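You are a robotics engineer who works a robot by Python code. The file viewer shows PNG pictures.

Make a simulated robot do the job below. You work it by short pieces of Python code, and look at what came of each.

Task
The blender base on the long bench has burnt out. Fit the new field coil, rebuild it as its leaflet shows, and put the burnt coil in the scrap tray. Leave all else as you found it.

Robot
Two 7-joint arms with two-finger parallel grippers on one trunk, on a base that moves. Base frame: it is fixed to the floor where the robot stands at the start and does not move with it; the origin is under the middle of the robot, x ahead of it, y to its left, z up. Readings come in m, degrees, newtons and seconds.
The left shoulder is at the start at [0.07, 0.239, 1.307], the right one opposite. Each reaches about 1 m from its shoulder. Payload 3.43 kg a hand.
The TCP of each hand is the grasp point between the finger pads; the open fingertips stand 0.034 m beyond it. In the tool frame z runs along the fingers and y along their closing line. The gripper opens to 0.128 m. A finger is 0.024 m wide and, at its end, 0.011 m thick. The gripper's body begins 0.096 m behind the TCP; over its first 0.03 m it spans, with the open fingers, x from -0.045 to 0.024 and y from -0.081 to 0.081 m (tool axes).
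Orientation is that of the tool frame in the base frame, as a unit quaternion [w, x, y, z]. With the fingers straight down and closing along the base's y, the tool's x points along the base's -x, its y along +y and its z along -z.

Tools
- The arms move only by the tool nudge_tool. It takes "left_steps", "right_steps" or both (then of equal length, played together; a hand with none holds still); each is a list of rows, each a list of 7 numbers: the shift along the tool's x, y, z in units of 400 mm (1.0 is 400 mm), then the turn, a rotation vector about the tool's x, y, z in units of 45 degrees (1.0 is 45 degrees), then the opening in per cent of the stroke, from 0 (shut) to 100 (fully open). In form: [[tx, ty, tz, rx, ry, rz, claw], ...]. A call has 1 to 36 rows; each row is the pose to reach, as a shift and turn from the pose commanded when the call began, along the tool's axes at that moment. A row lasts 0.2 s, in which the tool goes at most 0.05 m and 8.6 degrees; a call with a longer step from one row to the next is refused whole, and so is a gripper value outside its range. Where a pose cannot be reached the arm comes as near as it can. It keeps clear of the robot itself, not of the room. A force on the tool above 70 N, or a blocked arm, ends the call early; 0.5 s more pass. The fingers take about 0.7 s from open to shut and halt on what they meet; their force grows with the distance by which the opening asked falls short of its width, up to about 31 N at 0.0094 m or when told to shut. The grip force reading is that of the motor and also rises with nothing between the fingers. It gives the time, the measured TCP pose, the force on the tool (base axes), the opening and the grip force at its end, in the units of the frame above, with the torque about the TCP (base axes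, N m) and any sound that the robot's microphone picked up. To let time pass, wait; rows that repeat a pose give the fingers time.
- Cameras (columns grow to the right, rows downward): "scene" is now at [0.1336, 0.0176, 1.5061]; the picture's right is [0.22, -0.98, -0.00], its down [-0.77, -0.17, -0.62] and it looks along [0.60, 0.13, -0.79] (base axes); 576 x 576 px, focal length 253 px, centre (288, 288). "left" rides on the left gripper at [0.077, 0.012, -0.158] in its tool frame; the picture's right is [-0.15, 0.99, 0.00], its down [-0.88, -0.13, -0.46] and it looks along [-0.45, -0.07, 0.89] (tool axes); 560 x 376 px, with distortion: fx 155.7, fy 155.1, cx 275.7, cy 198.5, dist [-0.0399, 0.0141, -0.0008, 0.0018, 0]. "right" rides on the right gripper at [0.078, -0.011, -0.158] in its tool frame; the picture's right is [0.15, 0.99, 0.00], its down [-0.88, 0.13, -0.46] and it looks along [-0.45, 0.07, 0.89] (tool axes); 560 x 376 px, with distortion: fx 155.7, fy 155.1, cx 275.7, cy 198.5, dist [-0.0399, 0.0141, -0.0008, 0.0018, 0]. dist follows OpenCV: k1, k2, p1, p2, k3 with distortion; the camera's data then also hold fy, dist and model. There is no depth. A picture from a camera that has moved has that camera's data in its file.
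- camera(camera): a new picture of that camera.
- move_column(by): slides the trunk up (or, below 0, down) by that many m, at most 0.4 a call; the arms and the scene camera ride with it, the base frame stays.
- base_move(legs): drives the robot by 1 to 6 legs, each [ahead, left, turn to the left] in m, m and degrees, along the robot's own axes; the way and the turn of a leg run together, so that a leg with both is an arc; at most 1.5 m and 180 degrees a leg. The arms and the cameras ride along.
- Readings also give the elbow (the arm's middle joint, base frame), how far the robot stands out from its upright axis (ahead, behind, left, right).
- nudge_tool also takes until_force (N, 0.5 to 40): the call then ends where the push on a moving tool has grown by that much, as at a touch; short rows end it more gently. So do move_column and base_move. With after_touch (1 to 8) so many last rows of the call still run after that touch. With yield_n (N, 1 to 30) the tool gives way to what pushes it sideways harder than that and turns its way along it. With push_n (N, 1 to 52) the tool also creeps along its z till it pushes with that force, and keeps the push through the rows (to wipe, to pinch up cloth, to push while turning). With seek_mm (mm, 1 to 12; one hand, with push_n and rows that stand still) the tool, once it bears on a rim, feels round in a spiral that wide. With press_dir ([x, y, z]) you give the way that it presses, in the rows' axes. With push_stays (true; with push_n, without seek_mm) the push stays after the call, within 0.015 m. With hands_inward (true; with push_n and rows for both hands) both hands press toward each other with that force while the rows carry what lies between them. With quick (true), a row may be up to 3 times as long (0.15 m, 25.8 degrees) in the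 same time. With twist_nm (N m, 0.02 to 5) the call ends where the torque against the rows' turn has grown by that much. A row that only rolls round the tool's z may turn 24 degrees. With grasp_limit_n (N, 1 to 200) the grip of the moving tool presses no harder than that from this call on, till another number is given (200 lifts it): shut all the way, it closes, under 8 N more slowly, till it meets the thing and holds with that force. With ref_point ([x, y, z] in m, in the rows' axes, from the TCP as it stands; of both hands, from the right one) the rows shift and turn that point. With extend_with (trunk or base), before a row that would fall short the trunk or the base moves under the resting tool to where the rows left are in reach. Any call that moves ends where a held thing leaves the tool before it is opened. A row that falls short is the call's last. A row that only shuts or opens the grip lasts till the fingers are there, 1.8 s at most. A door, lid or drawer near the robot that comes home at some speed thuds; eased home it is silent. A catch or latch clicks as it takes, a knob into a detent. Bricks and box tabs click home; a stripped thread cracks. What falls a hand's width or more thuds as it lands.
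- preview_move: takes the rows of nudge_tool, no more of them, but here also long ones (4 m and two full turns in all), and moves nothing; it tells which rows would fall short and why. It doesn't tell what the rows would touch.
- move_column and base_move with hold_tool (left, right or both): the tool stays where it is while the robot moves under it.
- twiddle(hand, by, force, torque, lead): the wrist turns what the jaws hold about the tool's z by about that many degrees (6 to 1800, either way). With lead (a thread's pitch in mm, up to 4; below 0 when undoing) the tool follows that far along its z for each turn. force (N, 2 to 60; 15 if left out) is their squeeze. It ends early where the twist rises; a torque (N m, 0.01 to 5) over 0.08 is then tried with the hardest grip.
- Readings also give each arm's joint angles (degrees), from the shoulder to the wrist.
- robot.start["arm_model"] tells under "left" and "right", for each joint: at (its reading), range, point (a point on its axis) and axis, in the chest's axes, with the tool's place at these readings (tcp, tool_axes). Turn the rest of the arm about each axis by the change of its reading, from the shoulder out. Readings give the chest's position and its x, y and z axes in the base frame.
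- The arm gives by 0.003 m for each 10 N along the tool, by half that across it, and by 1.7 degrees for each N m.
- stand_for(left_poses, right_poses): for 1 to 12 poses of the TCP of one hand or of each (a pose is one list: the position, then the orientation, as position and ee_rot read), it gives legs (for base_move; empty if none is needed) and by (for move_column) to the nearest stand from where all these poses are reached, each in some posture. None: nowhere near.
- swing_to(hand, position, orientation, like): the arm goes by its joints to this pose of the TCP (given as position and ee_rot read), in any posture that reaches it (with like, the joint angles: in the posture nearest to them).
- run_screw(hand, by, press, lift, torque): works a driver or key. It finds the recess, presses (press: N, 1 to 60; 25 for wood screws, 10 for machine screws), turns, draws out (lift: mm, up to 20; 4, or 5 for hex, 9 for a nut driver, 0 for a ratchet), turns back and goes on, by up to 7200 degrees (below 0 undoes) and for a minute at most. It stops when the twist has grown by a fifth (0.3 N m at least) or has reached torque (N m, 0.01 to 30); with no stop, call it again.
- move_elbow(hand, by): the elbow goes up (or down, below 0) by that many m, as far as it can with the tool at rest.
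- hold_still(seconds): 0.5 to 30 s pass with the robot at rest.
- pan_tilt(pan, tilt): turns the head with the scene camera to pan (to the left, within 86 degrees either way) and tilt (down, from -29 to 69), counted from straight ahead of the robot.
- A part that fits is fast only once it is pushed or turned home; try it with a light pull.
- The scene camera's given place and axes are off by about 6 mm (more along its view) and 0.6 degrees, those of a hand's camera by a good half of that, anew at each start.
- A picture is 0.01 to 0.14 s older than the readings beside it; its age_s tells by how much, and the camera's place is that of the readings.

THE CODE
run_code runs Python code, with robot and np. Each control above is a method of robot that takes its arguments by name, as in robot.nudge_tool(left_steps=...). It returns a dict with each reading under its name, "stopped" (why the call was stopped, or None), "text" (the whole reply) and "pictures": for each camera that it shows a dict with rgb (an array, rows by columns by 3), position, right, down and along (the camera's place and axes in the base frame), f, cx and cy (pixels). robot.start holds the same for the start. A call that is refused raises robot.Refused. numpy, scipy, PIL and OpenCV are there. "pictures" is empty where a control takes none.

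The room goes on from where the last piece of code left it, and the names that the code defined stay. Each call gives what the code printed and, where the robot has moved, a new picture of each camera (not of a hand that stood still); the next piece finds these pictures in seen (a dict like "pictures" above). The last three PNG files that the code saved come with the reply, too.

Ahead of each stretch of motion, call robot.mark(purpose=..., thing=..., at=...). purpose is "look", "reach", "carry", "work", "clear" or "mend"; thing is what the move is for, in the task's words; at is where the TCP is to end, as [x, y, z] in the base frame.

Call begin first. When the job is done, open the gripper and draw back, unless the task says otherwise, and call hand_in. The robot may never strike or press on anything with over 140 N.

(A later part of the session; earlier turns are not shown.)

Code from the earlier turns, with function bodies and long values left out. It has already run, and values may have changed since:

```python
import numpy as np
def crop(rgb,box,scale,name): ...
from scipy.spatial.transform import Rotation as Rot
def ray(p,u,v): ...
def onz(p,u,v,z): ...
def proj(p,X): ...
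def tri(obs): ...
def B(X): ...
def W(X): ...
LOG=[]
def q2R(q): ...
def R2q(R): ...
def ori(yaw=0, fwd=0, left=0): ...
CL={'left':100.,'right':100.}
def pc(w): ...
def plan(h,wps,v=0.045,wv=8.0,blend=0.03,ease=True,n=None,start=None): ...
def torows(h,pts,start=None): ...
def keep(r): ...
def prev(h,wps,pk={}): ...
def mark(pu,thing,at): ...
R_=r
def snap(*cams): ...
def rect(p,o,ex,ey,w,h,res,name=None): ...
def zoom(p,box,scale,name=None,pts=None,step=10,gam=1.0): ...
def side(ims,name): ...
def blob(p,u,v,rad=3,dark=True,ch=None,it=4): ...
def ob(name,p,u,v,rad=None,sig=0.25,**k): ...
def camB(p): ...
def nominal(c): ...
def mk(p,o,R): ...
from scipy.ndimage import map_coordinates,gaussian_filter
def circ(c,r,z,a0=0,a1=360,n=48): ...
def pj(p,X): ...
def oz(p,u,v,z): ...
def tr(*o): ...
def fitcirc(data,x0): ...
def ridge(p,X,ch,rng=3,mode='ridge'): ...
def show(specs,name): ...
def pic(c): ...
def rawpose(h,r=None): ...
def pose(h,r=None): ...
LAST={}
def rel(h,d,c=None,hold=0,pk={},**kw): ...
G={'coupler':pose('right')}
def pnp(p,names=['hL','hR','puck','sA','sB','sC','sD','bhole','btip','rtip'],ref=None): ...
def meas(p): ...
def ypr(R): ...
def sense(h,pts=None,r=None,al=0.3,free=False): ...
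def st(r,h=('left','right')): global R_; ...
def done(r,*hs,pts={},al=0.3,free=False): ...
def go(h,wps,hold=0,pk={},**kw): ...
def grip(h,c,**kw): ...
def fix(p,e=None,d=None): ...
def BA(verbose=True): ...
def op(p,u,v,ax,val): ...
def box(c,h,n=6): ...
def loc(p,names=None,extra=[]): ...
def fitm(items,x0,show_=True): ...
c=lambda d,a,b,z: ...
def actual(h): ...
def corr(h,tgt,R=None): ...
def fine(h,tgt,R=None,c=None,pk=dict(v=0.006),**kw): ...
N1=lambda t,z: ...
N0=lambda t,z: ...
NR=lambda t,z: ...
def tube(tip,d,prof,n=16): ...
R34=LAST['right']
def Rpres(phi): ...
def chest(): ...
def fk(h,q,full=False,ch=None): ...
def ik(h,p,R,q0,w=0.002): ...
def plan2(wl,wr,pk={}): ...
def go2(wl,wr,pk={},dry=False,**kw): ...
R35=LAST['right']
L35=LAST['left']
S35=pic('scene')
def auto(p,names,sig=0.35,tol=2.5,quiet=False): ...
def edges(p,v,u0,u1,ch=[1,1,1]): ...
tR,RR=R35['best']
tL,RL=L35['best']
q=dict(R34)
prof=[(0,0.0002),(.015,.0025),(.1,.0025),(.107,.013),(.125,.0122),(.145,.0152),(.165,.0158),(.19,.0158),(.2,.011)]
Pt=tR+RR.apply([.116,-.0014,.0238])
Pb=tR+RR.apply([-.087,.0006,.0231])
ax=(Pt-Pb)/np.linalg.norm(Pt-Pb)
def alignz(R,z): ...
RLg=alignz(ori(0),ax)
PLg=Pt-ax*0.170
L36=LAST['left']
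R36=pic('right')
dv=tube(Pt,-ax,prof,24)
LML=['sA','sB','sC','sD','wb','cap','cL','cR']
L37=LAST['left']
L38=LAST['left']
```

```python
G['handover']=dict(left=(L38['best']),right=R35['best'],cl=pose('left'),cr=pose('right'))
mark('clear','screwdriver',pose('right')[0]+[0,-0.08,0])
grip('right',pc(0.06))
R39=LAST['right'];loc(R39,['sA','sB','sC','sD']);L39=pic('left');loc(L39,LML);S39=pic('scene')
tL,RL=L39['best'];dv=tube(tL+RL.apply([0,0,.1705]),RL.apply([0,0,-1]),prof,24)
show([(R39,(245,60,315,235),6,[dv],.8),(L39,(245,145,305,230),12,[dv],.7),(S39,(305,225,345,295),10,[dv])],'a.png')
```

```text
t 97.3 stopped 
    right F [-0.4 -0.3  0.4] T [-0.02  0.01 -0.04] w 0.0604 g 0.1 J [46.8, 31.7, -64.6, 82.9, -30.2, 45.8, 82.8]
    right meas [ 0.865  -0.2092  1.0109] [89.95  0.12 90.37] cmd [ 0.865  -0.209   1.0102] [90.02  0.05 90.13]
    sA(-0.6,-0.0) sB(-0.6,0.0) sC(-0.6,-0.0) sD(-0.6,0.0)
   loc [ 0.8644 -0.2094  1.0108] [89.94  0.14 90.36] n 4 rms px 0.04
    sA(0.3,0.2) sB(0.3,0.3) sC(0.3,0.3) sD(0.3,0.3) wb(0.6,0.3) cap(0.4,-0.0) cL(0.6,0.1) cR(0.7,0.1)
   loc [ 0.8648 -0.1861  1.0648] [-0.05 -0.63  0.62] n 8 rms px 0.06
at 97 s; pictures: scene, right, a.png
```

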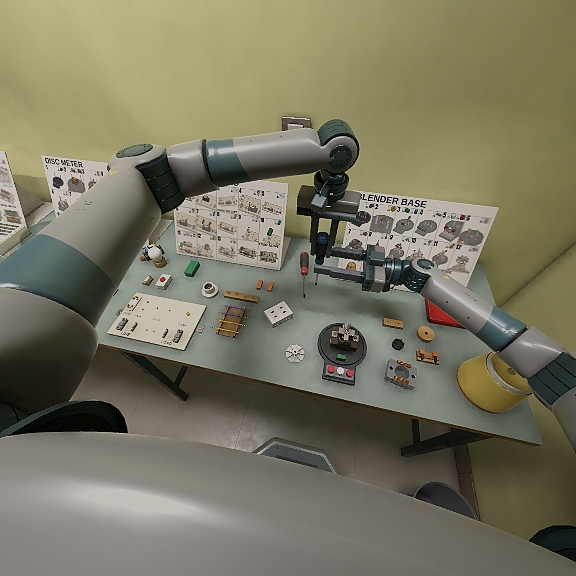

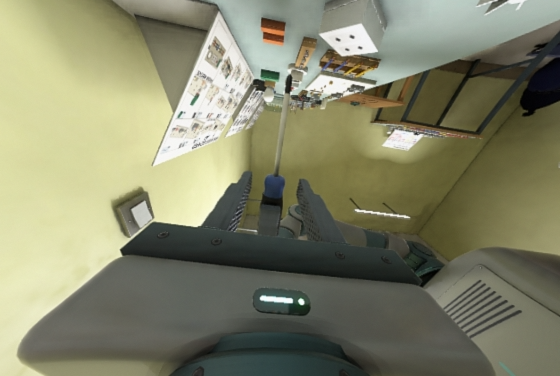

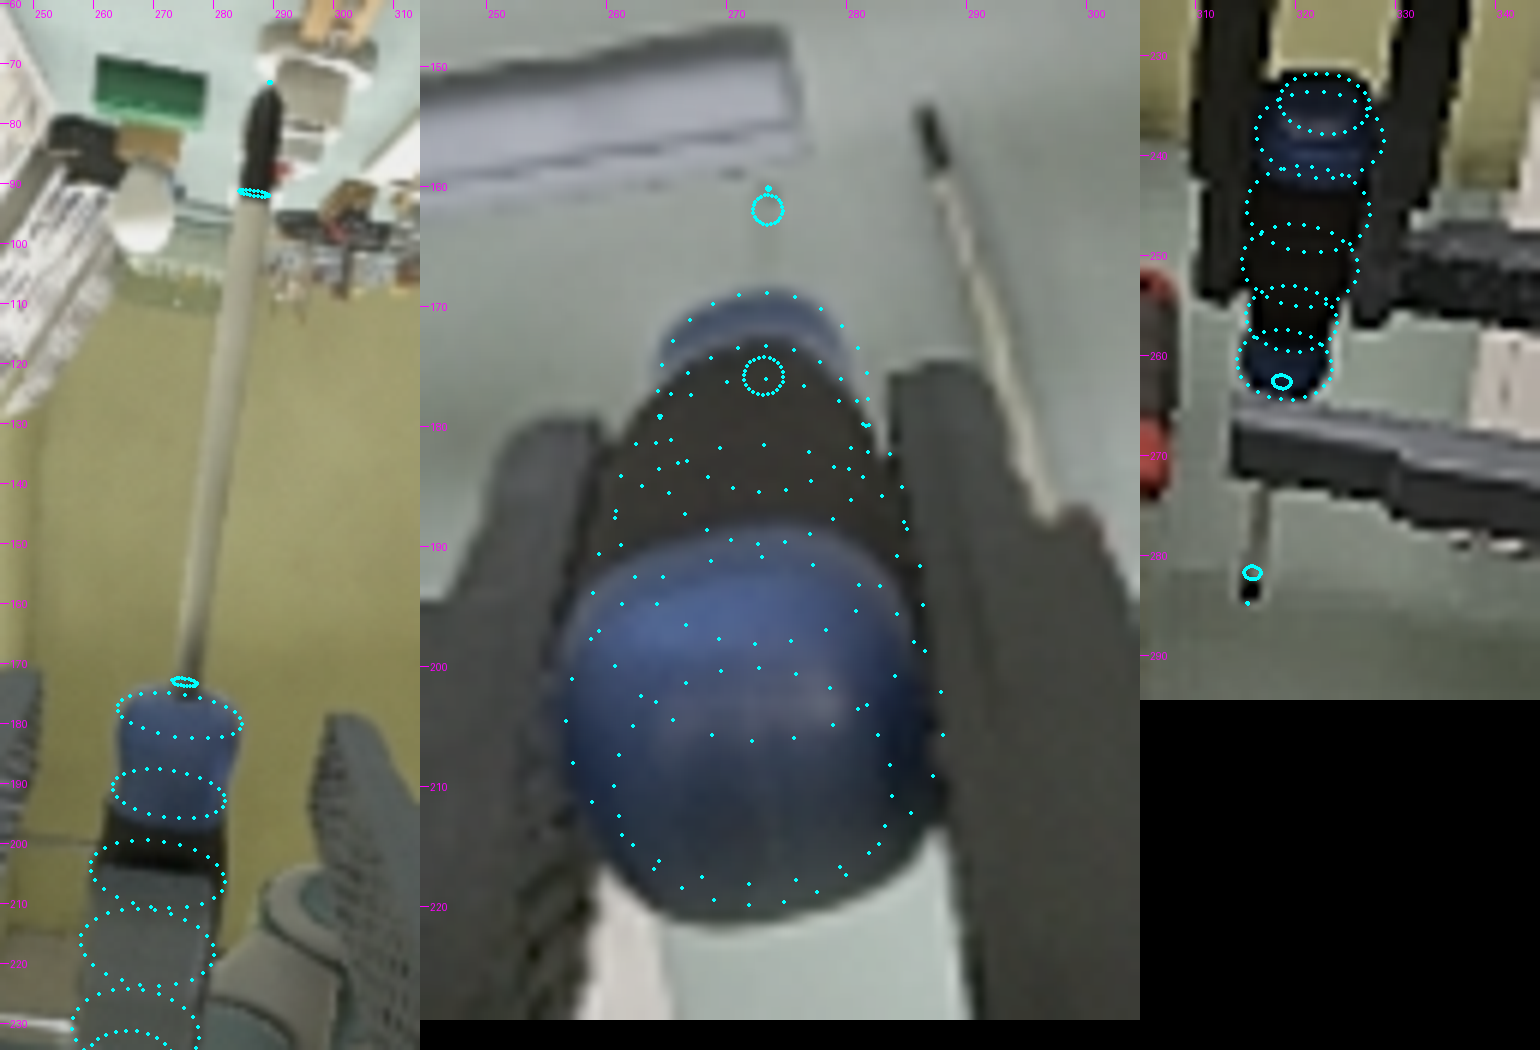

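```python
TIP=0.170
sL=np.array([0.7290,-0.2623,0.870]);sR=np.array([0.7290,-0.3192,0.870])
pR0,RR0=pose('right');pL0,RL0=pose('left')
WAIT=np.array([0.785,-0.55,0.905])
wr=[(pR0+[0,-0.08,0],RR0,pc(.06)),([0.835,-0.43,0.975],ori(-228,0,48),pc(.03)),(WAIT,ori(-180),pc(.02))]
pr=plan('right',wr,v=0.035,blend=0.02)
wl=[([0.78,-0.225,1.075],ori(0)),([*sL[:2],1.072],ori(0)),([*sL[:2],sL[2]+TIP+0.012],ori(0))]
pl=[(pL0,RL0,0.)]*3+plan('left',wl,n=len(pr)-3,blend=0.01)
def run2(pl,pr,dry=False,**kw):
    if dry:
        r=robot.preview_move(left_steps=torows('left',pl),right_steps=torows('right',pr));print(len(pl),r['text']);return
    r=robot.nudge_tool(left_steps=torows('left',pl),right_steps=torows('right',pr),**kw);CL['left']=pl[-1][2];CL['right']=pr[-1][2]
    return done(r,'left','right',pts={'left':pl,'right':pr})
run2(pl,pr,dry=True)
q=np.array(R_['right_joint angles'])
for a,b in zip(pl,pr):
    q,e=ik('right',b[0],b[1],q);P=fk('right',q,1)[2]
    print(a[0].round(3),b[0].round(3),'cam',(b[0]+b[1].apply([.078,0,-.158])).round(3),'wr',P[5].round(2),'el',P[3].round(2))
```

```text
20 every row is in reach
[ 0.865 -0.186  1.064] [ 0.865 -0.226  1.01 ] cam [ 0.865 -0.384  0.932] wr [ 0.87 -0.46  1.01] el [ 0.6  -0.67  1.06]
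[ 0.865 -0.186  1.064] [ 0.865 -0.26   1.01 ] cam [ 0.865 -0.418  0.932] wr [ 0.87 -0.5   1.01] el [ 0.59 -0.69  1.07]
[ 0.865 -0.186  1.064] [ 0.864 -0.291  1.009] cam [ 0.866 -0.449  0.933] wr [ 0.87 -0.53  1.01] el [ 0.58 -0.7   1.07]
[ 0.86  -0.188  1.065] [ 0.86  -0.31   1.005] cam [ 0.875 -0.475  0.945] wr [ 0.87 -0.54  1.03] el [ 0.58 -0.72  1.09]
[ 0.85  -0.193  1.066] [ 0.856 -0.329  1.   ] cam [ 0.881 -0.498  0.957] wr [ 0.87 -0.56  1.05] el [ 0.58 -0.73  1.11]
[ 0.84  -0.198  1.068] [ 0.852 -0.348  0.996] cam [ 0.886 -0.519  0.971] wr [ 0.87 -0.57  1.07] el [ 0.58 -0.74  1.12]
[ 0.829 -0.203  1.069] [ 0.849 -0.366  0.991] cam [ 0.89  -0.538  0.986] wr [ 0.86 -0.58  1.08] el [ 0.58 -0.76  1.14]
[ 0.819 -0.207  1.07 ] [ 0.845 -0.385  0.986] cam [ 0.892 -0.554  1.001] wr [ 0.86 -0.59  1.1 ] el [ 0.57 -0.77  1.15]
[ 0.808 -0.212  1.071] [ 0.841 -0.404  0.982] cam [ 0.891 -0.569  1.016] wr [ 0.85 -0.6   1.11] el [ 0.57 -0.78  1.16]
[ 0.798 -0.217  1.073] [ 0.836 -0.422  0.977] cam [ 0.889 -0.581  1.031] wr [ 0.84 -0.6   1.13] el [ 0.56 -0.79  1.18]
[ 0.788 -0.221  1.074] [ 0.831 -0.438  0.97 ] cam [ 0.89  -0.588  1.042] wr [ 0.84 -0.6   1.14] el [ 0.56 -0.79  1.18]
[ 0.778 -0.227  1.075] [ 0.826 -0.452  0.962] cam [ 0.894 -0.589  1.05 ] wr [ 0.84 -0.6   1.14] el [ 0.56 -0.79  1.19]
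[ 0.768 -0.233  1.074] [ 0.82  -0.466  0.954] cam [ 0.897 -0.587  1.057] wr [ 0.84 -0.6   1.15] el [ 0.57 -0.79  1.2 ]
[ 0.759 -0.24   1.074] [ 0.814 -0.48   0.946] cam [ 0.897 -0.584  1.062] wr [ 0.83 -0.59  1.15] el [ 0.57 -0.79  1.2 ]
[ 0.75  -0.247  1.073] [ 0.808 -0.494  0.938] cam [ 0.894 -0.579  1.066] wr [ 0.83 -0.58  1.16] el [ 0.57 -0.79  1.21]
[ 0.741 -0.254  1.073] [ 0.802 -0.508  0.929] cam [ 0.89  -0.572  1.068] wr [ 0.82 -0.58  1.15] el [ 0.57 -0.79  1.21]
[ 0.732 -0.26   1.071] [ 0.797 -0.522  0.921] cam [ 0.883 -0.565  1.069] wr [ 0.81 -0.57  1.15] el [ 0.57 -0.8   1.21]
[ 0.729 -0.262  1.063] [ 0.791 -0.536  0.913] cam [ 0.874 -0.558  1.067] wr [ 0.8  -0.56  1.15] el [ 0.57 -0.8   1.22]
[ 0.729 -0.262  1.055] [ 0.787 -0.546  0.907] cam [ 0.867 -0.552  1.064] wr [ 0.79 -0.55  1.14] el [ 0.57 -0.8   1.22]
[ 0.729 -0.262  1.052] [ 0.785 -0.55   0.905] cam [ 0.863 -0.55   1.063] wr [ 0.79 -0.55  1.14] el [ 0.57 -0.8   1.22]
at 97 s; pictures: scene
```

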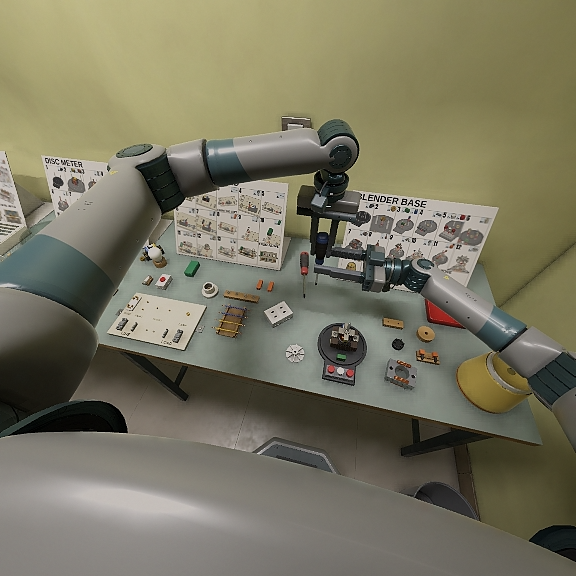

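```python
mark('carry','screwdriver to the left screw',pl[-1][0])
run2(pl,pr)
L40=LAST['left'];R40=LAST['right'];S40=pic('scene')
loc(R40,['hL','hR','puck','cap','cL']);loc(L40,['wb','cL','cR','sB','sC','sD'])
tL,RL=L40['best'];tipL=tL+RL.apply([0,0,TIP]);print('tip',tipL)
dv=tube(tipL,RL.apply([0,0,-1]),prof[:3],16);scr=np.vstack([circ(sL,.004,.87,n=12),circ(sR,.004,.87,n=12)])
show([(R40,(0,120,150,220),6,[dv,scr],.8),(L40,(245,135,305,185),10,[dv,scr],1)],'a.png')
```

```text
t 102.0 stopped 
    left F [ 0.5 -0.  -1. ] T [ 0.   -0.03  0.  ] w 0.029 g 31.2 J [81.4, 11.7, -83.7, 110.3, 83.4, -97.2, 97.7]
    right F [-1.4  0.1  0.1] T [-0.01 -0.    0.01] w 0.0201 g 0.0 J [68.8, 56.7, -88.4, 109.7, -106.8, 78.6, 54.4]
    left meas [ 0.7293 -0.2635  1.0518] [0.02 0.06 0.1 ] cmd [ 0.7291 -0.2626  1.0519] [0.01 0.02 0.03]
    right meas [ 0.7835 -0.5517  0.905 ] [-179.91   -0.1     0.27] cmd [ 0.7845 -0.5505  0.905 ] [-179.97   -0.03    0.08]
    hL(-0.1,-0.0) hR(0.1,0.0) puck(0.1,0.1) cap(0.2,-0.1) cL(0.0,-0.1)
   loc [ 0.7835 -0.5517  0.9051] [-179.9    -0.1     0.28] n 5 rms px 0.08
    wb(-0.3,-0.1) cL(-0.0,0.0) cR(-0.4,0.0) sB(0.1,0.0) sC(-0.0,0.1) sD(0.0,0.1)
   loc [ 0.7293 -0.2633  1.0514] [0.03 0.06 0.1 ] n 6 rms px 0.11
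tip [ 0.7291 -0.263   0.8814]
at 102 s; pictures: scene, right, left, a.png
```

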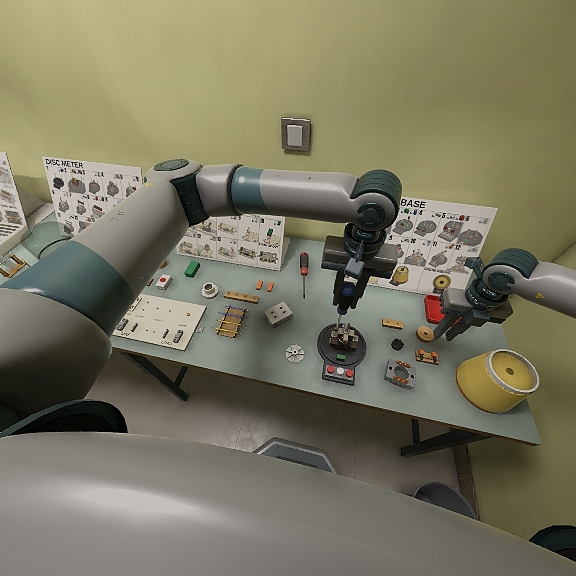

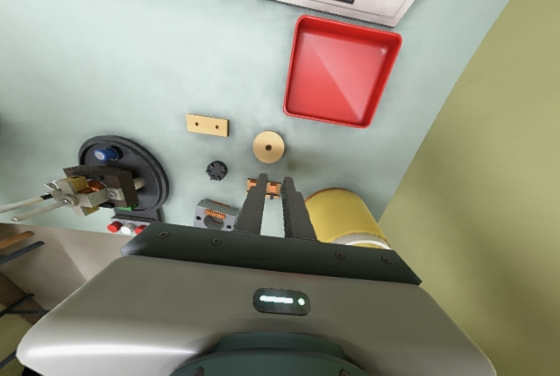

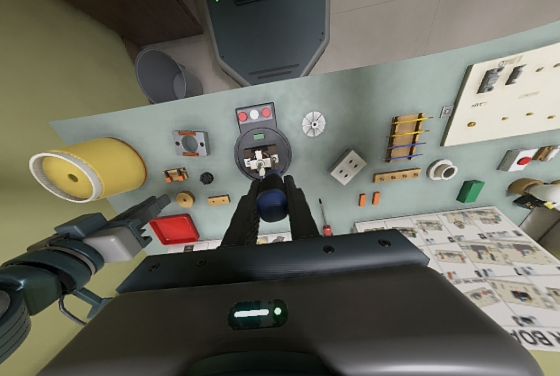

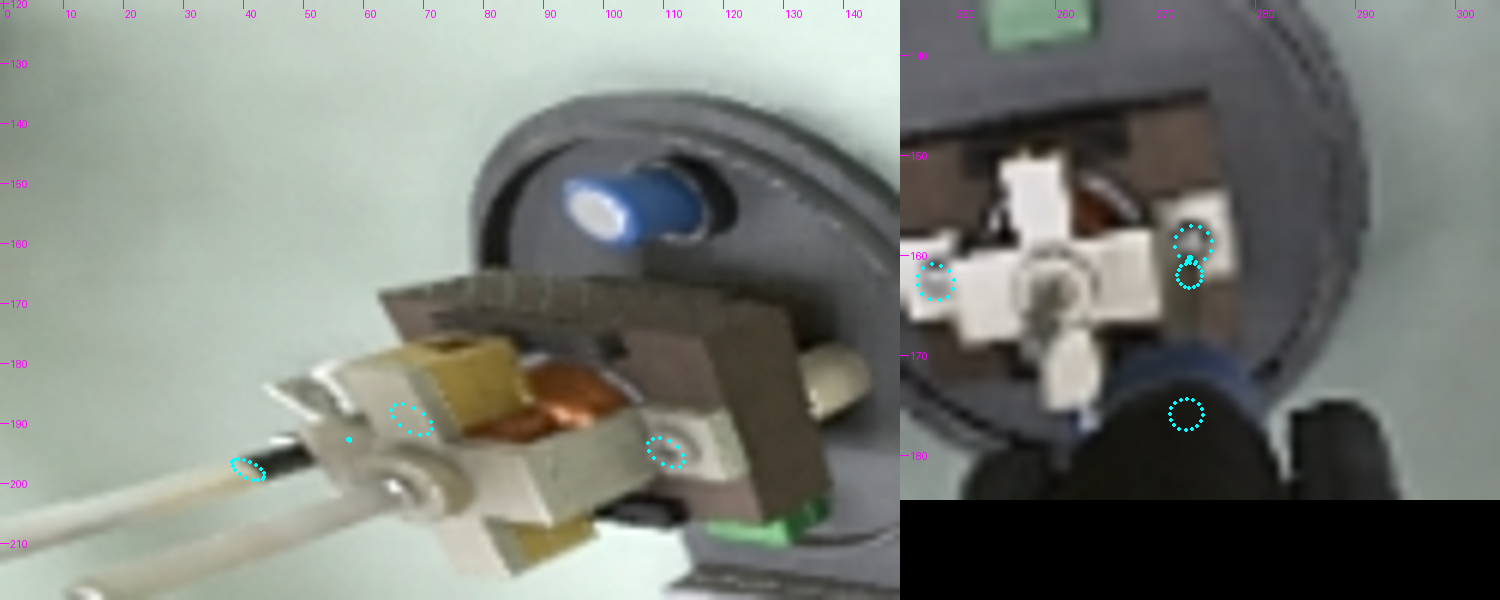

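```python
mark('work','left bracket screw',[*sL[:2],sL[2]+TIP])
fine('left',[*sL[:2],sL[2]+TIP+0.006],ori(0),pk=dict(v=0.004))
L41=LAST['left'];loc(L41,['wb','cL','cR','sB','sC','sD'])
r=robot.run_screw(hand='left',by=-1440,press=10,lift=4)
done(r,'left',free=True);print({k:v for k,v in r.items() if k not in R_ or not k.startswith(('left','right','text','pictures'))})
L42=LAST['left'];R42=pic('right')
```

```text
t 103.1 stopped 
    left F [-0.4  0.1 -0.9] T [ 0.03  0.   -0.01] w 0.029 g 30.9 J [80.9, 11.9, -84.1, 110.3, 82.8, -96.9, 97.5]
    left meas [ 0.7294 -0.2617  1.0449] [0.01 0.15 0.12] cmd [ 0.729  -0.2617  1.046 ] [-0.01  0.02 -0.02]
    wb(0.3,-0.2) cL(0.6,-0.2) cR(0.5,-0.2) sB(0.2,-0.3) sC(0.1,-0.2) sD(0.2,-0.3)
   loc [ 0.7296 -0.2622  1.0455] [-0.    0.15  0.1 ] n 6 rms px 0.11
t 166.6 stopped 
    left F [ 0.5 -0.  -0.4] T [0.02 0.01 0.  ] w 0.0289 g 31.4 J [74.3, 10.7, -76.4, 111.0, 78.3, -105.4, 132.1]
    turned: -493.0
    left meas [ 0.7273 -0.2608  1.0434] [35.47 -0.36  0.29] cmd [ 0.7273 -0.2608  1.0434] [35.47 -0.36  0.29]
{'stopped': None, 'clock': 166.6, 'trunk travel left (down, up)': [-0.787, 0.153], 'robot x, y, heading': [0.3303, -0.0144, 39.8], 'stands out': [0.637, 0.299, 0.357, 0.656], 'chest position': [0.3372, -0.0108, 1.3077], 'chest axes': [[0.7696, 0.6385, -0.0041], [-0.6385, 0.7696, 0.0014], [0.004, 0.0016, 1.0]], 'head pan, tilt': [12.4, 51.7], 'turned': -493.0}
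at 167 s; pictures: scene, left
```

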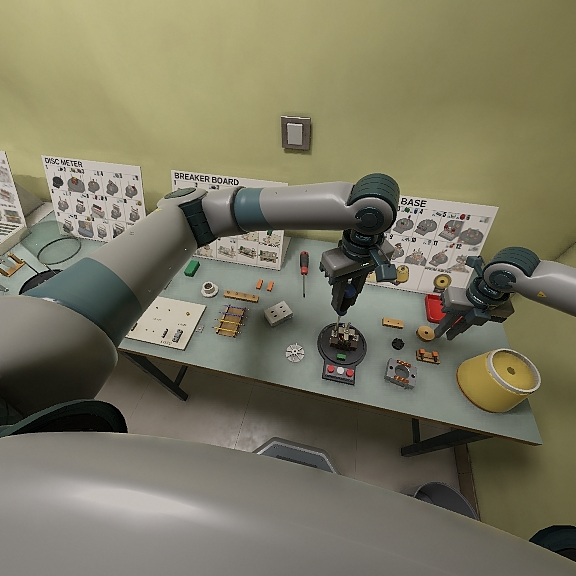

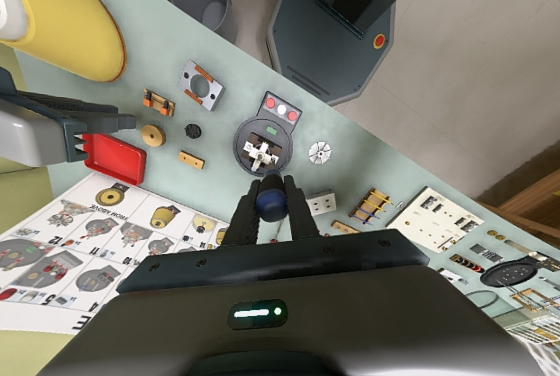

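```python
print(r['text'])
loc(L42,['wb','cL','cR','sB','sC','sD','hL','hR','puck']);R42['best']=R40['best'];S42=pic('scene')
tL,RL=L42['best'];tipL=tL+RL.apply([0,0,TIP]);print('tip',tipL)
dv=tube(tipL,RL.apply([0,0,-1]),prof[:3],16)
show([(R42,(0,160,130,220),6,[dv,scr],.8),(L42,(255,140,295,180),10,[scr],1),(S42,(325,312,355,342),12,None)],'a.png')
```

```text
clock: 166.6
left_position: [0.7267, 0.2626, 1.0435]
left_ee_rot: [0.003, -0.609, 0.793, 0.003]
left_ft_force: [0.4, 0.3, -0.4]
left_wrist_torque: [0.01, 0.02, 0.0]
left_gripper_width: 0.0289
left_grasp_force: 31.4
left_joint angles: [74.3, 10.7, -76.4, 111.0, 78.3, -105.4, 132.1]
left_elbow: [0.519, 0.5159, 1.1982]
right_position: [0.955, 0.0748, 0.9057]
right_ee_rot: [-0.003, 0.941, 0.339, 0.0]
right_ft_force: [0.5, -0.1, 0.0]
right_wrist_torque: [-0.01, 0.01, 0.02]
right_gripper_width: 0.0201
right_grasp_force: 0.0
right_joint angles: [69.2, 56.8, -88.2, 109.9, -106.4, 78.9, 54.5]
right_elbow: [0.9427, -0.2576, 1.2138]
trunk travel left (down, up): [-0.787, 0.153]
robot x, y, heading: [0.3303, -0.0144, 39.8]
stands out: [0.637, 0.299, 0.357, 0.656]
chest position: [0.3372, -0.0108, 1.3077]
chest axes: [[0.7696, 0.6385, -0.0041], [-0.6385, 0.7696, 0.0014], [0.004, 0.0016, 1.0]]
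head pan, tilt: [12.4, 51.7]
turned: -493.0
    wb(0.5,-0.2) cL(0.3,-0.3) cR(0.6,0.0) sB(0.6,0.1) sC(0.6,0.2) sD(0.5,0.0) hL(0.2,0.2) hR(0.5,0.1) puck(0.9,0.0)
   loc [ 0.7277 -0.2616  1.043 ] [35.44 -0.37  0.24] n 9 rms px 0.17
tip [ 0.7288 -0.2609  0.873 ]
at 167 s; pictures: a.png
```

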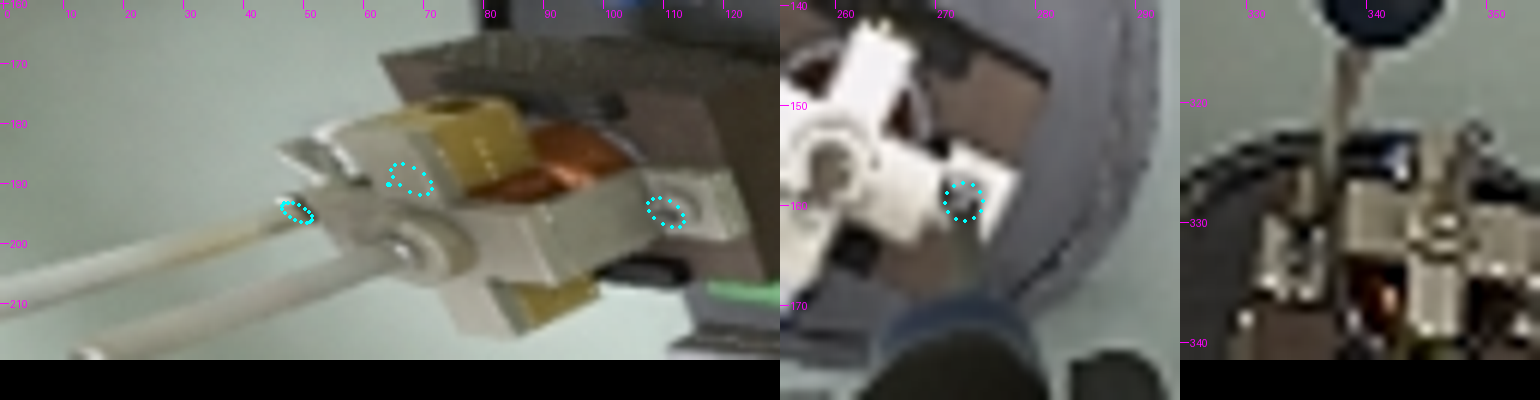

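```python
def screw(by,**kw):
    r=robot.run_screw(hand='left',by=by,**kw);done(r,'left',free=True)
    if r['stopped']: print(r['stopped'])
    p=LAST['left'];loc(p,['wb','cL','cR','sB','sC','sD','hL','hR','puck']);t,R=p['best'];print('tip',t+R.apply([0,0,TIP]));return p
L43=screw(-1440,press=10,lift=4);R43=pic('right');S43=pic('scene');loc(R43,['hL','hR','puck','cap','cL'])
show([(R43,(0,160,130,220),6,[scr],.8),(L43,(255,140,295,180),10,[scr],1),(S43,(325,312,355,342),12,None)],'a.png')
```

```text
t 215.8 stopped 
    left F [ 0.8 -0.8 -0.9] T [ 0.03 -0.01 -0.02] w 0.0289 g 31.3 J [77.9, 11.4, -80.5, 111.1, 80.5, -101.1, 113.9]
    turned: -911.0
    left meas [ 0.7282 -0.2625  1.0459] [16.15 -0.52  0.36] cmd [ 0.7282 -0.2625  1.0459] [16.15 -0.52  0.36]
    wb(-0.2,0.5) cL(-0.4,0.5) cR(-0.4,0.5) sB(0.2,0.8) sC(0.2,0.8) sD(0.2,0.8) hL(-0.5,0.5) hR(-0.4,0.5) puck(-0.4,0.5)
   loc [ 0.7273 -0.2624  1.0442] [16.18 -0.48  0.34] n 9 rms px 0.1
tip [ 0.7288 -0.2614  0.8742]
    hL(-0.0,-0.1) hR(0.0,-0.1) puck(0.0,0.0) cap(0.3,-0.2) cL(0.0,-0.1)
   loc [ 0.7836 -0.5517  0.9053] [-179.92   -0.08    0.29] n 5 rms px 0.07
at 216 s; pictures: scene, left, a.png
```

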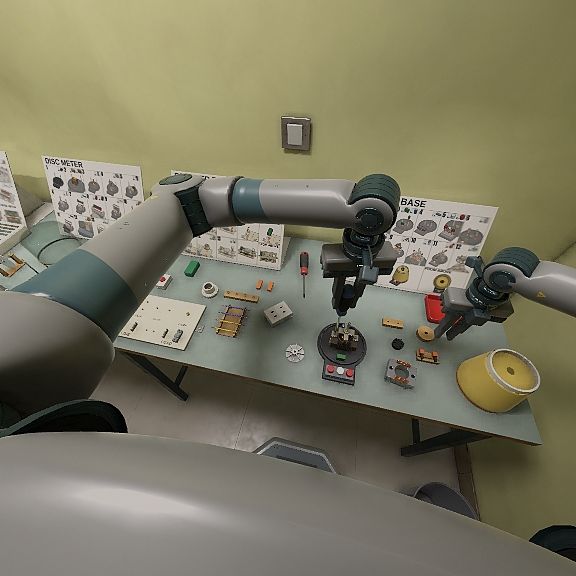

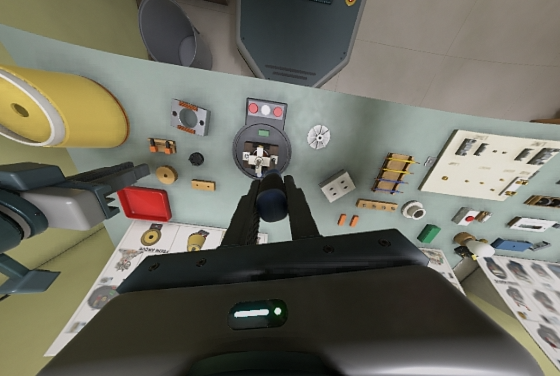

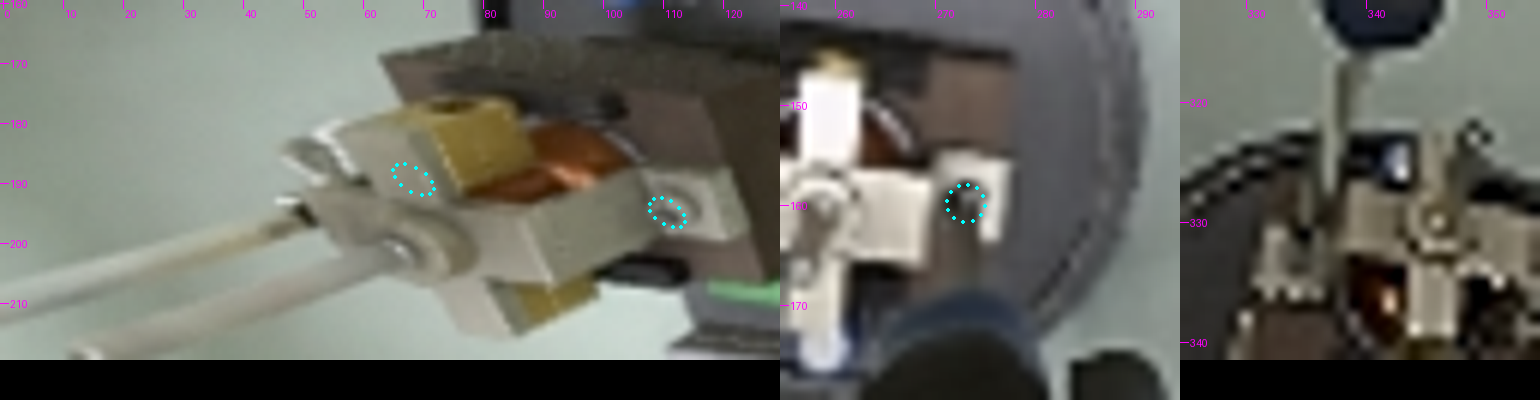

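```python
side([zoom(p,(30,180,75,210),11,gam=.8) for p in (R40,R42,R43)],'a.png')
side([zoom(p,(327,320,345,340),25,gam=.8) for p in (S35,S42,S43)],'b.png')
side([zoom(p,(263,148,285,170),22,gam=.8) for p in (L41,L42,L43)],'c.png')
print(LOG[-1]['text'][-200:])
```

```text
637, 0.299, 0.358, 0.656]
chest position: [0.3372, -0.011, 1.3089]
chest axes: [[0.7697, 0.6384, -0.0042], [-0.6384, 0.7697, 0.0015], [0.0042, 0.0015, 1.0]]
head pan, tilt: [12.4, 51.7]
turned: -911.0
at 216 s; pictures: a.png, b.png, c.png
```

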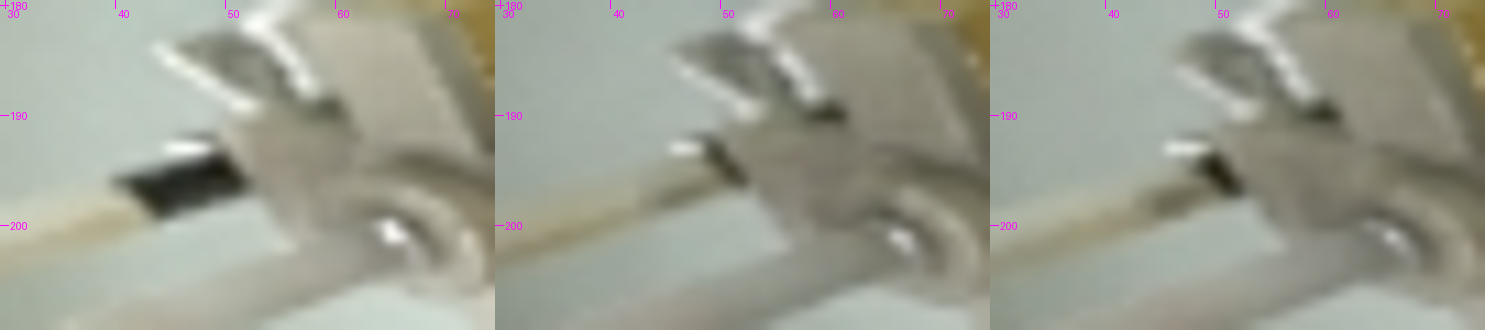

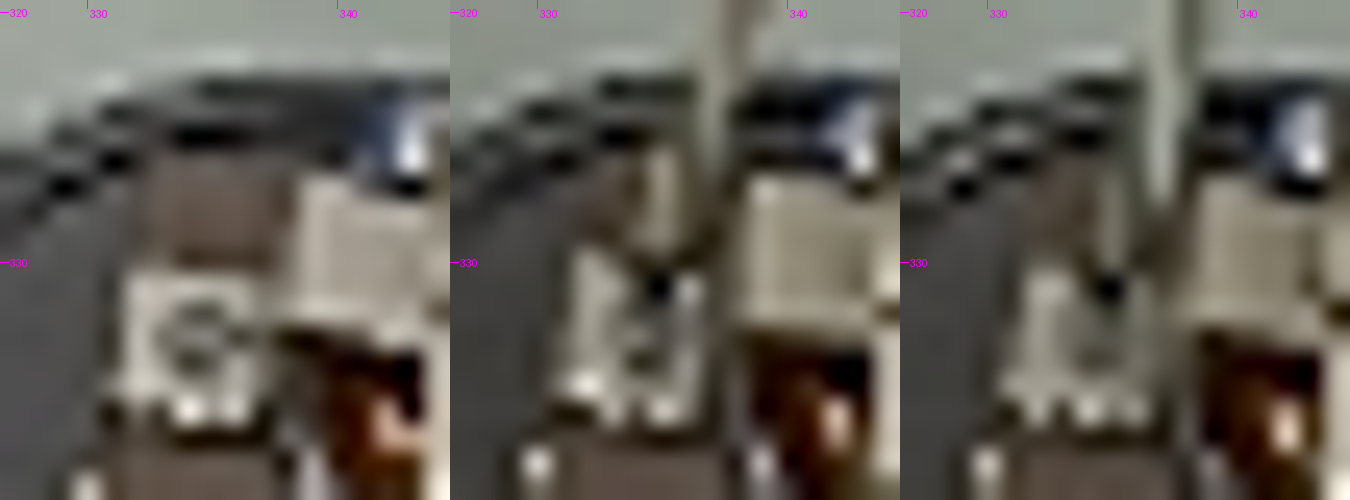

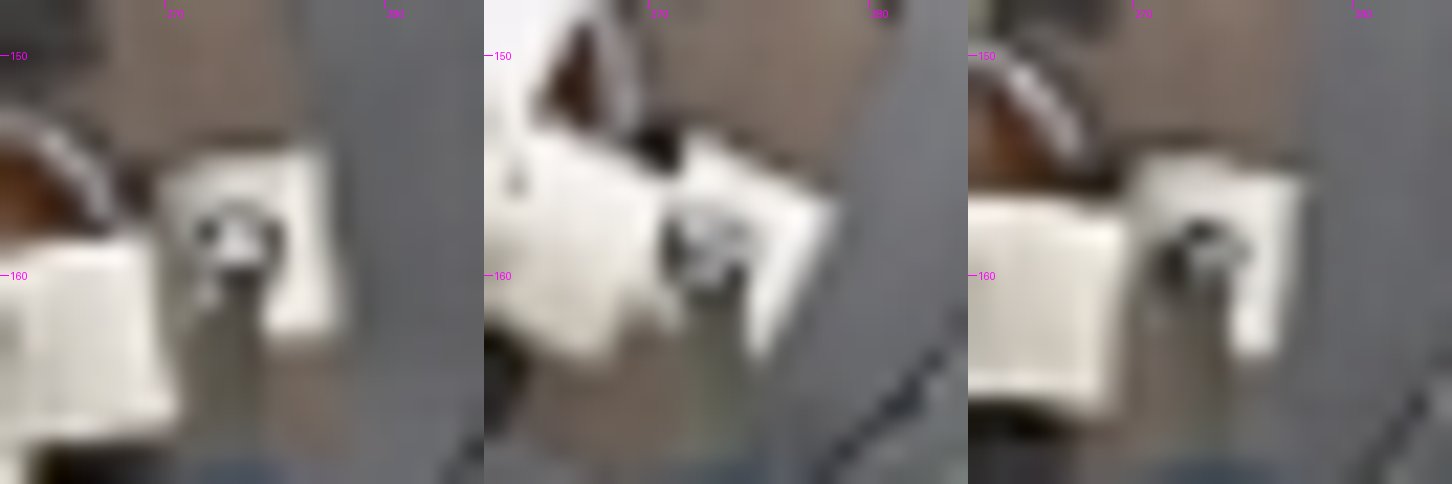

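```python
p0,R0=pose('left');Ry=ori(16)
mark('carry','screwdriver to the right screw',[*sR[:2],sR[2]+TIP+0.006])
go('left',[([*sL[:2],1.076],Ry),([0.708,-0.291,1.078],Ry),([*sR[:2],1.076],Ry),([*sR[:2],sR[2]+TIP+0.006],Ry)],pk=dict(v=0.016,blend=0.008))
L44=LAST['left'];loc(L44,['wb','cL','cR','sB','sC','sD','hL','hR','puck']);R44=pic('right');loc(R44,['hL','hR','puck','cap','cL'])
tL,RL=L44['best'];tipL=tL+RL.apply([0,0,TIP]);print('tip',tipL)
dv=tube(tipL,RL.apply([0,0,-1]),prof[:3],16)
show([(R44,(70,175,130,215),12,[dv,scr],.8),(L44,(262,140,312,175),14,[scr],1)],'a.png')
```

```text
t 218.4 stopped 
    left F [-0.8  0.1 -1.3] T [0.   0.   0.02] w 0.0289 g 31.0 J [80.8, 4.7, -83.7, 104.6, 81.9, -97.2, 114.4]
    left meas [ 0.7272 -0.3179  1.0442] [15.69 -0.05 -0.32] cmd [ 0.7285 -0.3188  1.0455] [15.91 -0.02 -0.1 ]
    wb(-0.3,0.3) cL(-0.0,0.2) cR(0.0,0.1) sB(-0.2,0.1) sC(-0.3,0.1) sD(-0.3,0.2) hL(-0.0,-0.1) hR(0.0,0.1) puck(-0.0,-0.2)
   loc [ 0.7269 -0.3177  1.0447] [15.72 -0.04 -0.32] n 9 rms px 0.09
    hL(-0.0,-0.1) hR(0.1,-0.1) puck(0.1,0.1) cap(0.2,-0.2) cL(0.0,-0.1)
   loc [ 0.7835 -0.5516  0.9051] [-179.91   -0.08    0.29] n 5 rms px 0.09
tip [ 0.727  -0.3186  0.8747]
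at 218 s; pictures: scene, left, a.png
```

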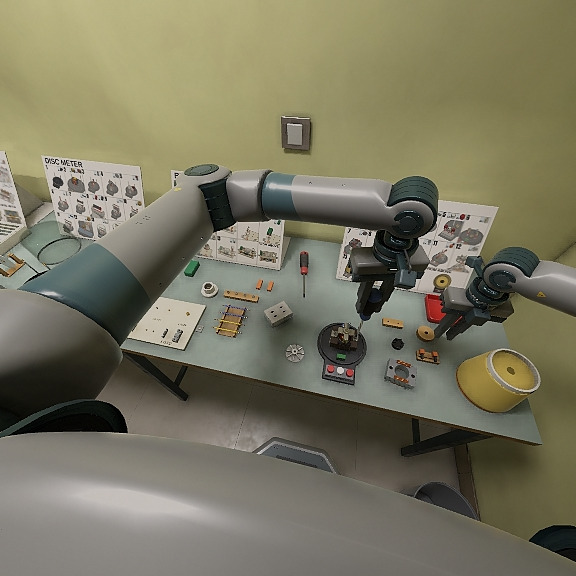

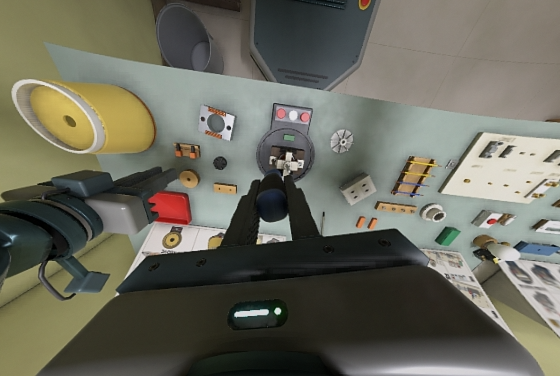

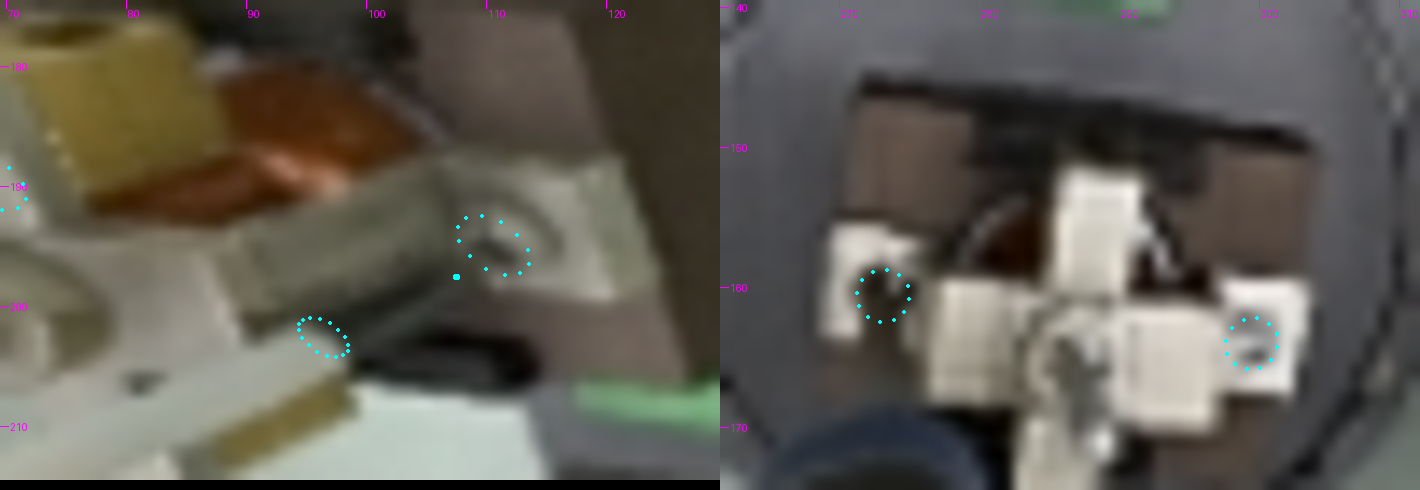

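```python
mark('work','right bracket screw',[*sR[:2],sR[2]+TIP])
fine('left',[sR[0]-0.0003,sR[1],sR[2]+TIP+0.0055],Ry,pk=dict(n=2,ease=False))
L45=LAST['left'];t,R=loc(L45,['wb','cL','cR','sB','sC','sD','hL','hR','puck']);print(t+R.apply([0,0,TIP]))
L46=screw(-1440,press=10,lift=4);R46=pic('right');loc(R46,['hL','hR','puck','cap','cL'])
show([(R40,(90,180,130,210),14,None,.8),(R46,(90,180,130,210),14,None,.8)],'a.png')
```

```text
t 219.3 stopped 
    left F [-0.7  0.3 -1.1] T [ 0.    0.   -0.01] w 0.0289 g 30.8 J [81.0, 4.1, -83.7, 103.4, 82.3, -97.6, 114.5]
    left meas [ 0.7296 -0.3201  1.0459] [16.36  0.12  0.25] cmd [ 0.7301 -0.3203  1.0462] [16.24  0.06  0.23]
    wb(-0.2,0.2) cL(-0.0,0.3) cR(-0.1,0.3) sB(0.2,0.1) sC(0.3,0.1) sD(0.3,0.1) hL(0.0,0.3) hR(0.1,0.5) puck(0.1,0.1)
   loc [ 0.7293 -0.3202  1.0454] [16.31  0.14  0.24] n 9 rms px 0.11
[ 0.7289 -0.3195  0.8754]
t 273.2 stopped 
    left F [ 0.7  0.1 -0.7] T [-0.02 -0.01  0.04] w 0.029 g 30.5 J [73.4, 2.6, -76.2, 103.8, 75.6, -106.9, 137.1]
    turned: -684.0
    left meas [ 0.7277 -0.3199  1.044 ] [40.25 -0.54  0.74] cmd [ 0.7277 -0.3199  1.044 ] [40.25 -0.54  0.74]
    wb(0.3,0.0) cL(0.1,-0.0) cR(0.2,0.2) sB(0.3,0.3) sC(0.2,0.2) sD(0.3,0.3) hL(0.1,0.1) hR(0.1,0.4) puck(0.2,0.2)
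   loc [ 0.7277 -0.3204  1.0436] [40.24 -0.53  0.71] n 9 rms px 0.09
tip [ 0.7292 -0.3182  0.8736]
    hL(-0.2,-0.0) hR(-0.1,-0.0) puck(-0.0,0.0) cap(0.2,-0.1) cL(-0.1,-0.0)
   loc [ 0.7835 -0.5518  0.9052] [-179.93   -0.08    0.29] n 5 rms px 0.09
at 273 s; pictures: scene, left, a.png
```

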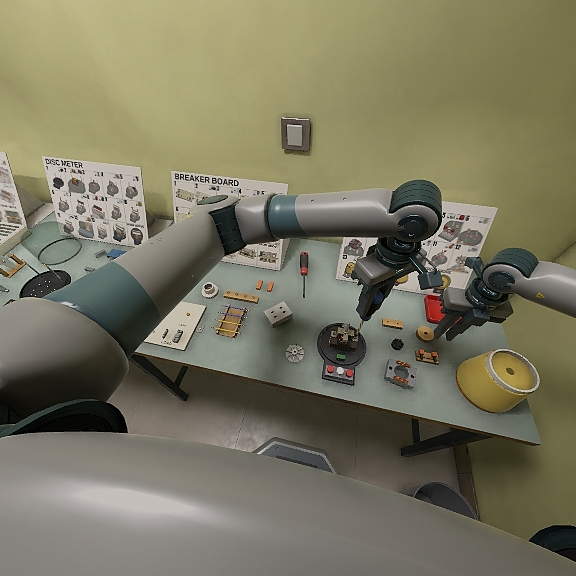

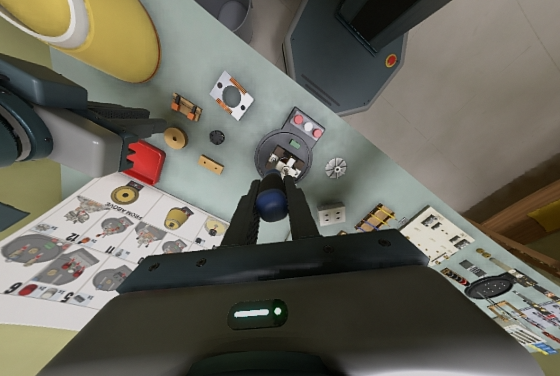

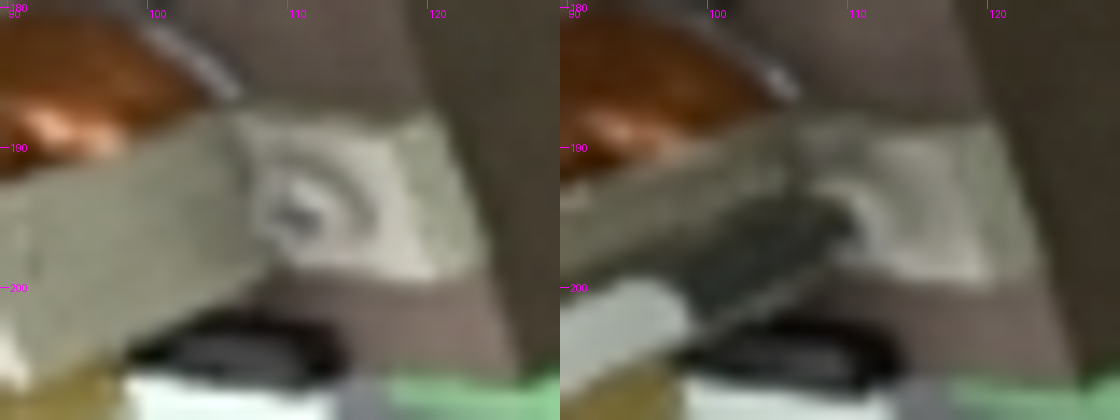

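```python
L47=screw(-1440,press=10,lift=4);R47=pic('right');loc(R47,['hL','hR','puck','cap','cL'])
show([(R40,(90,180,130,210),12,None,.8),(R46,(90,180,130,210),12,None,.8),(R47,(90,180,130,210),12,None,.8)],'a.png')
```

```text
t 322.4 stopped 
    left F [ 0.1 -0.6 -1.2] T [-0.02  0.02  0.  ] w 0.029 g 30.7 J [75.8, 3.6, -80.2, 103.7, 77.4, -102.3, 118.2]
    turned: -1000.0
    left meas [ 0.729  -0.3198  1.0453] [20.8  -0.54  0.49] cmd [ 0.729  -0.3198  1.0453] [20.8  -0.54  0.49]
    wb(-0.6,0.3) cL(0.0,0.5) cR(-0.8,0.4) sB(-0.1,0.6) sC(-0.1,0.4) sD(-0.2,0.5) hL(-0.6,0.6) hR(-0.5,0.4) puck(-0.6,0.1)
   loc [ 0.7282 -0.3192  1.0443] [20.82 -0.5   0.5 ] n 9 rms px 0.19
tip [ 0.7297 -0.3177  0.8743]
    hL(-0.0,-0.1) hR(0.1,-0.1) puck(0.1,0.0) cap(0.3,-0.3) cL(0.1,-0.1)
   loc [ 0.7835 -0.5516  0.9053] [-179.91   -0.08    0.29] n 5 rms px 0.1
at 322 s; pictures: scene, left, a.png
```

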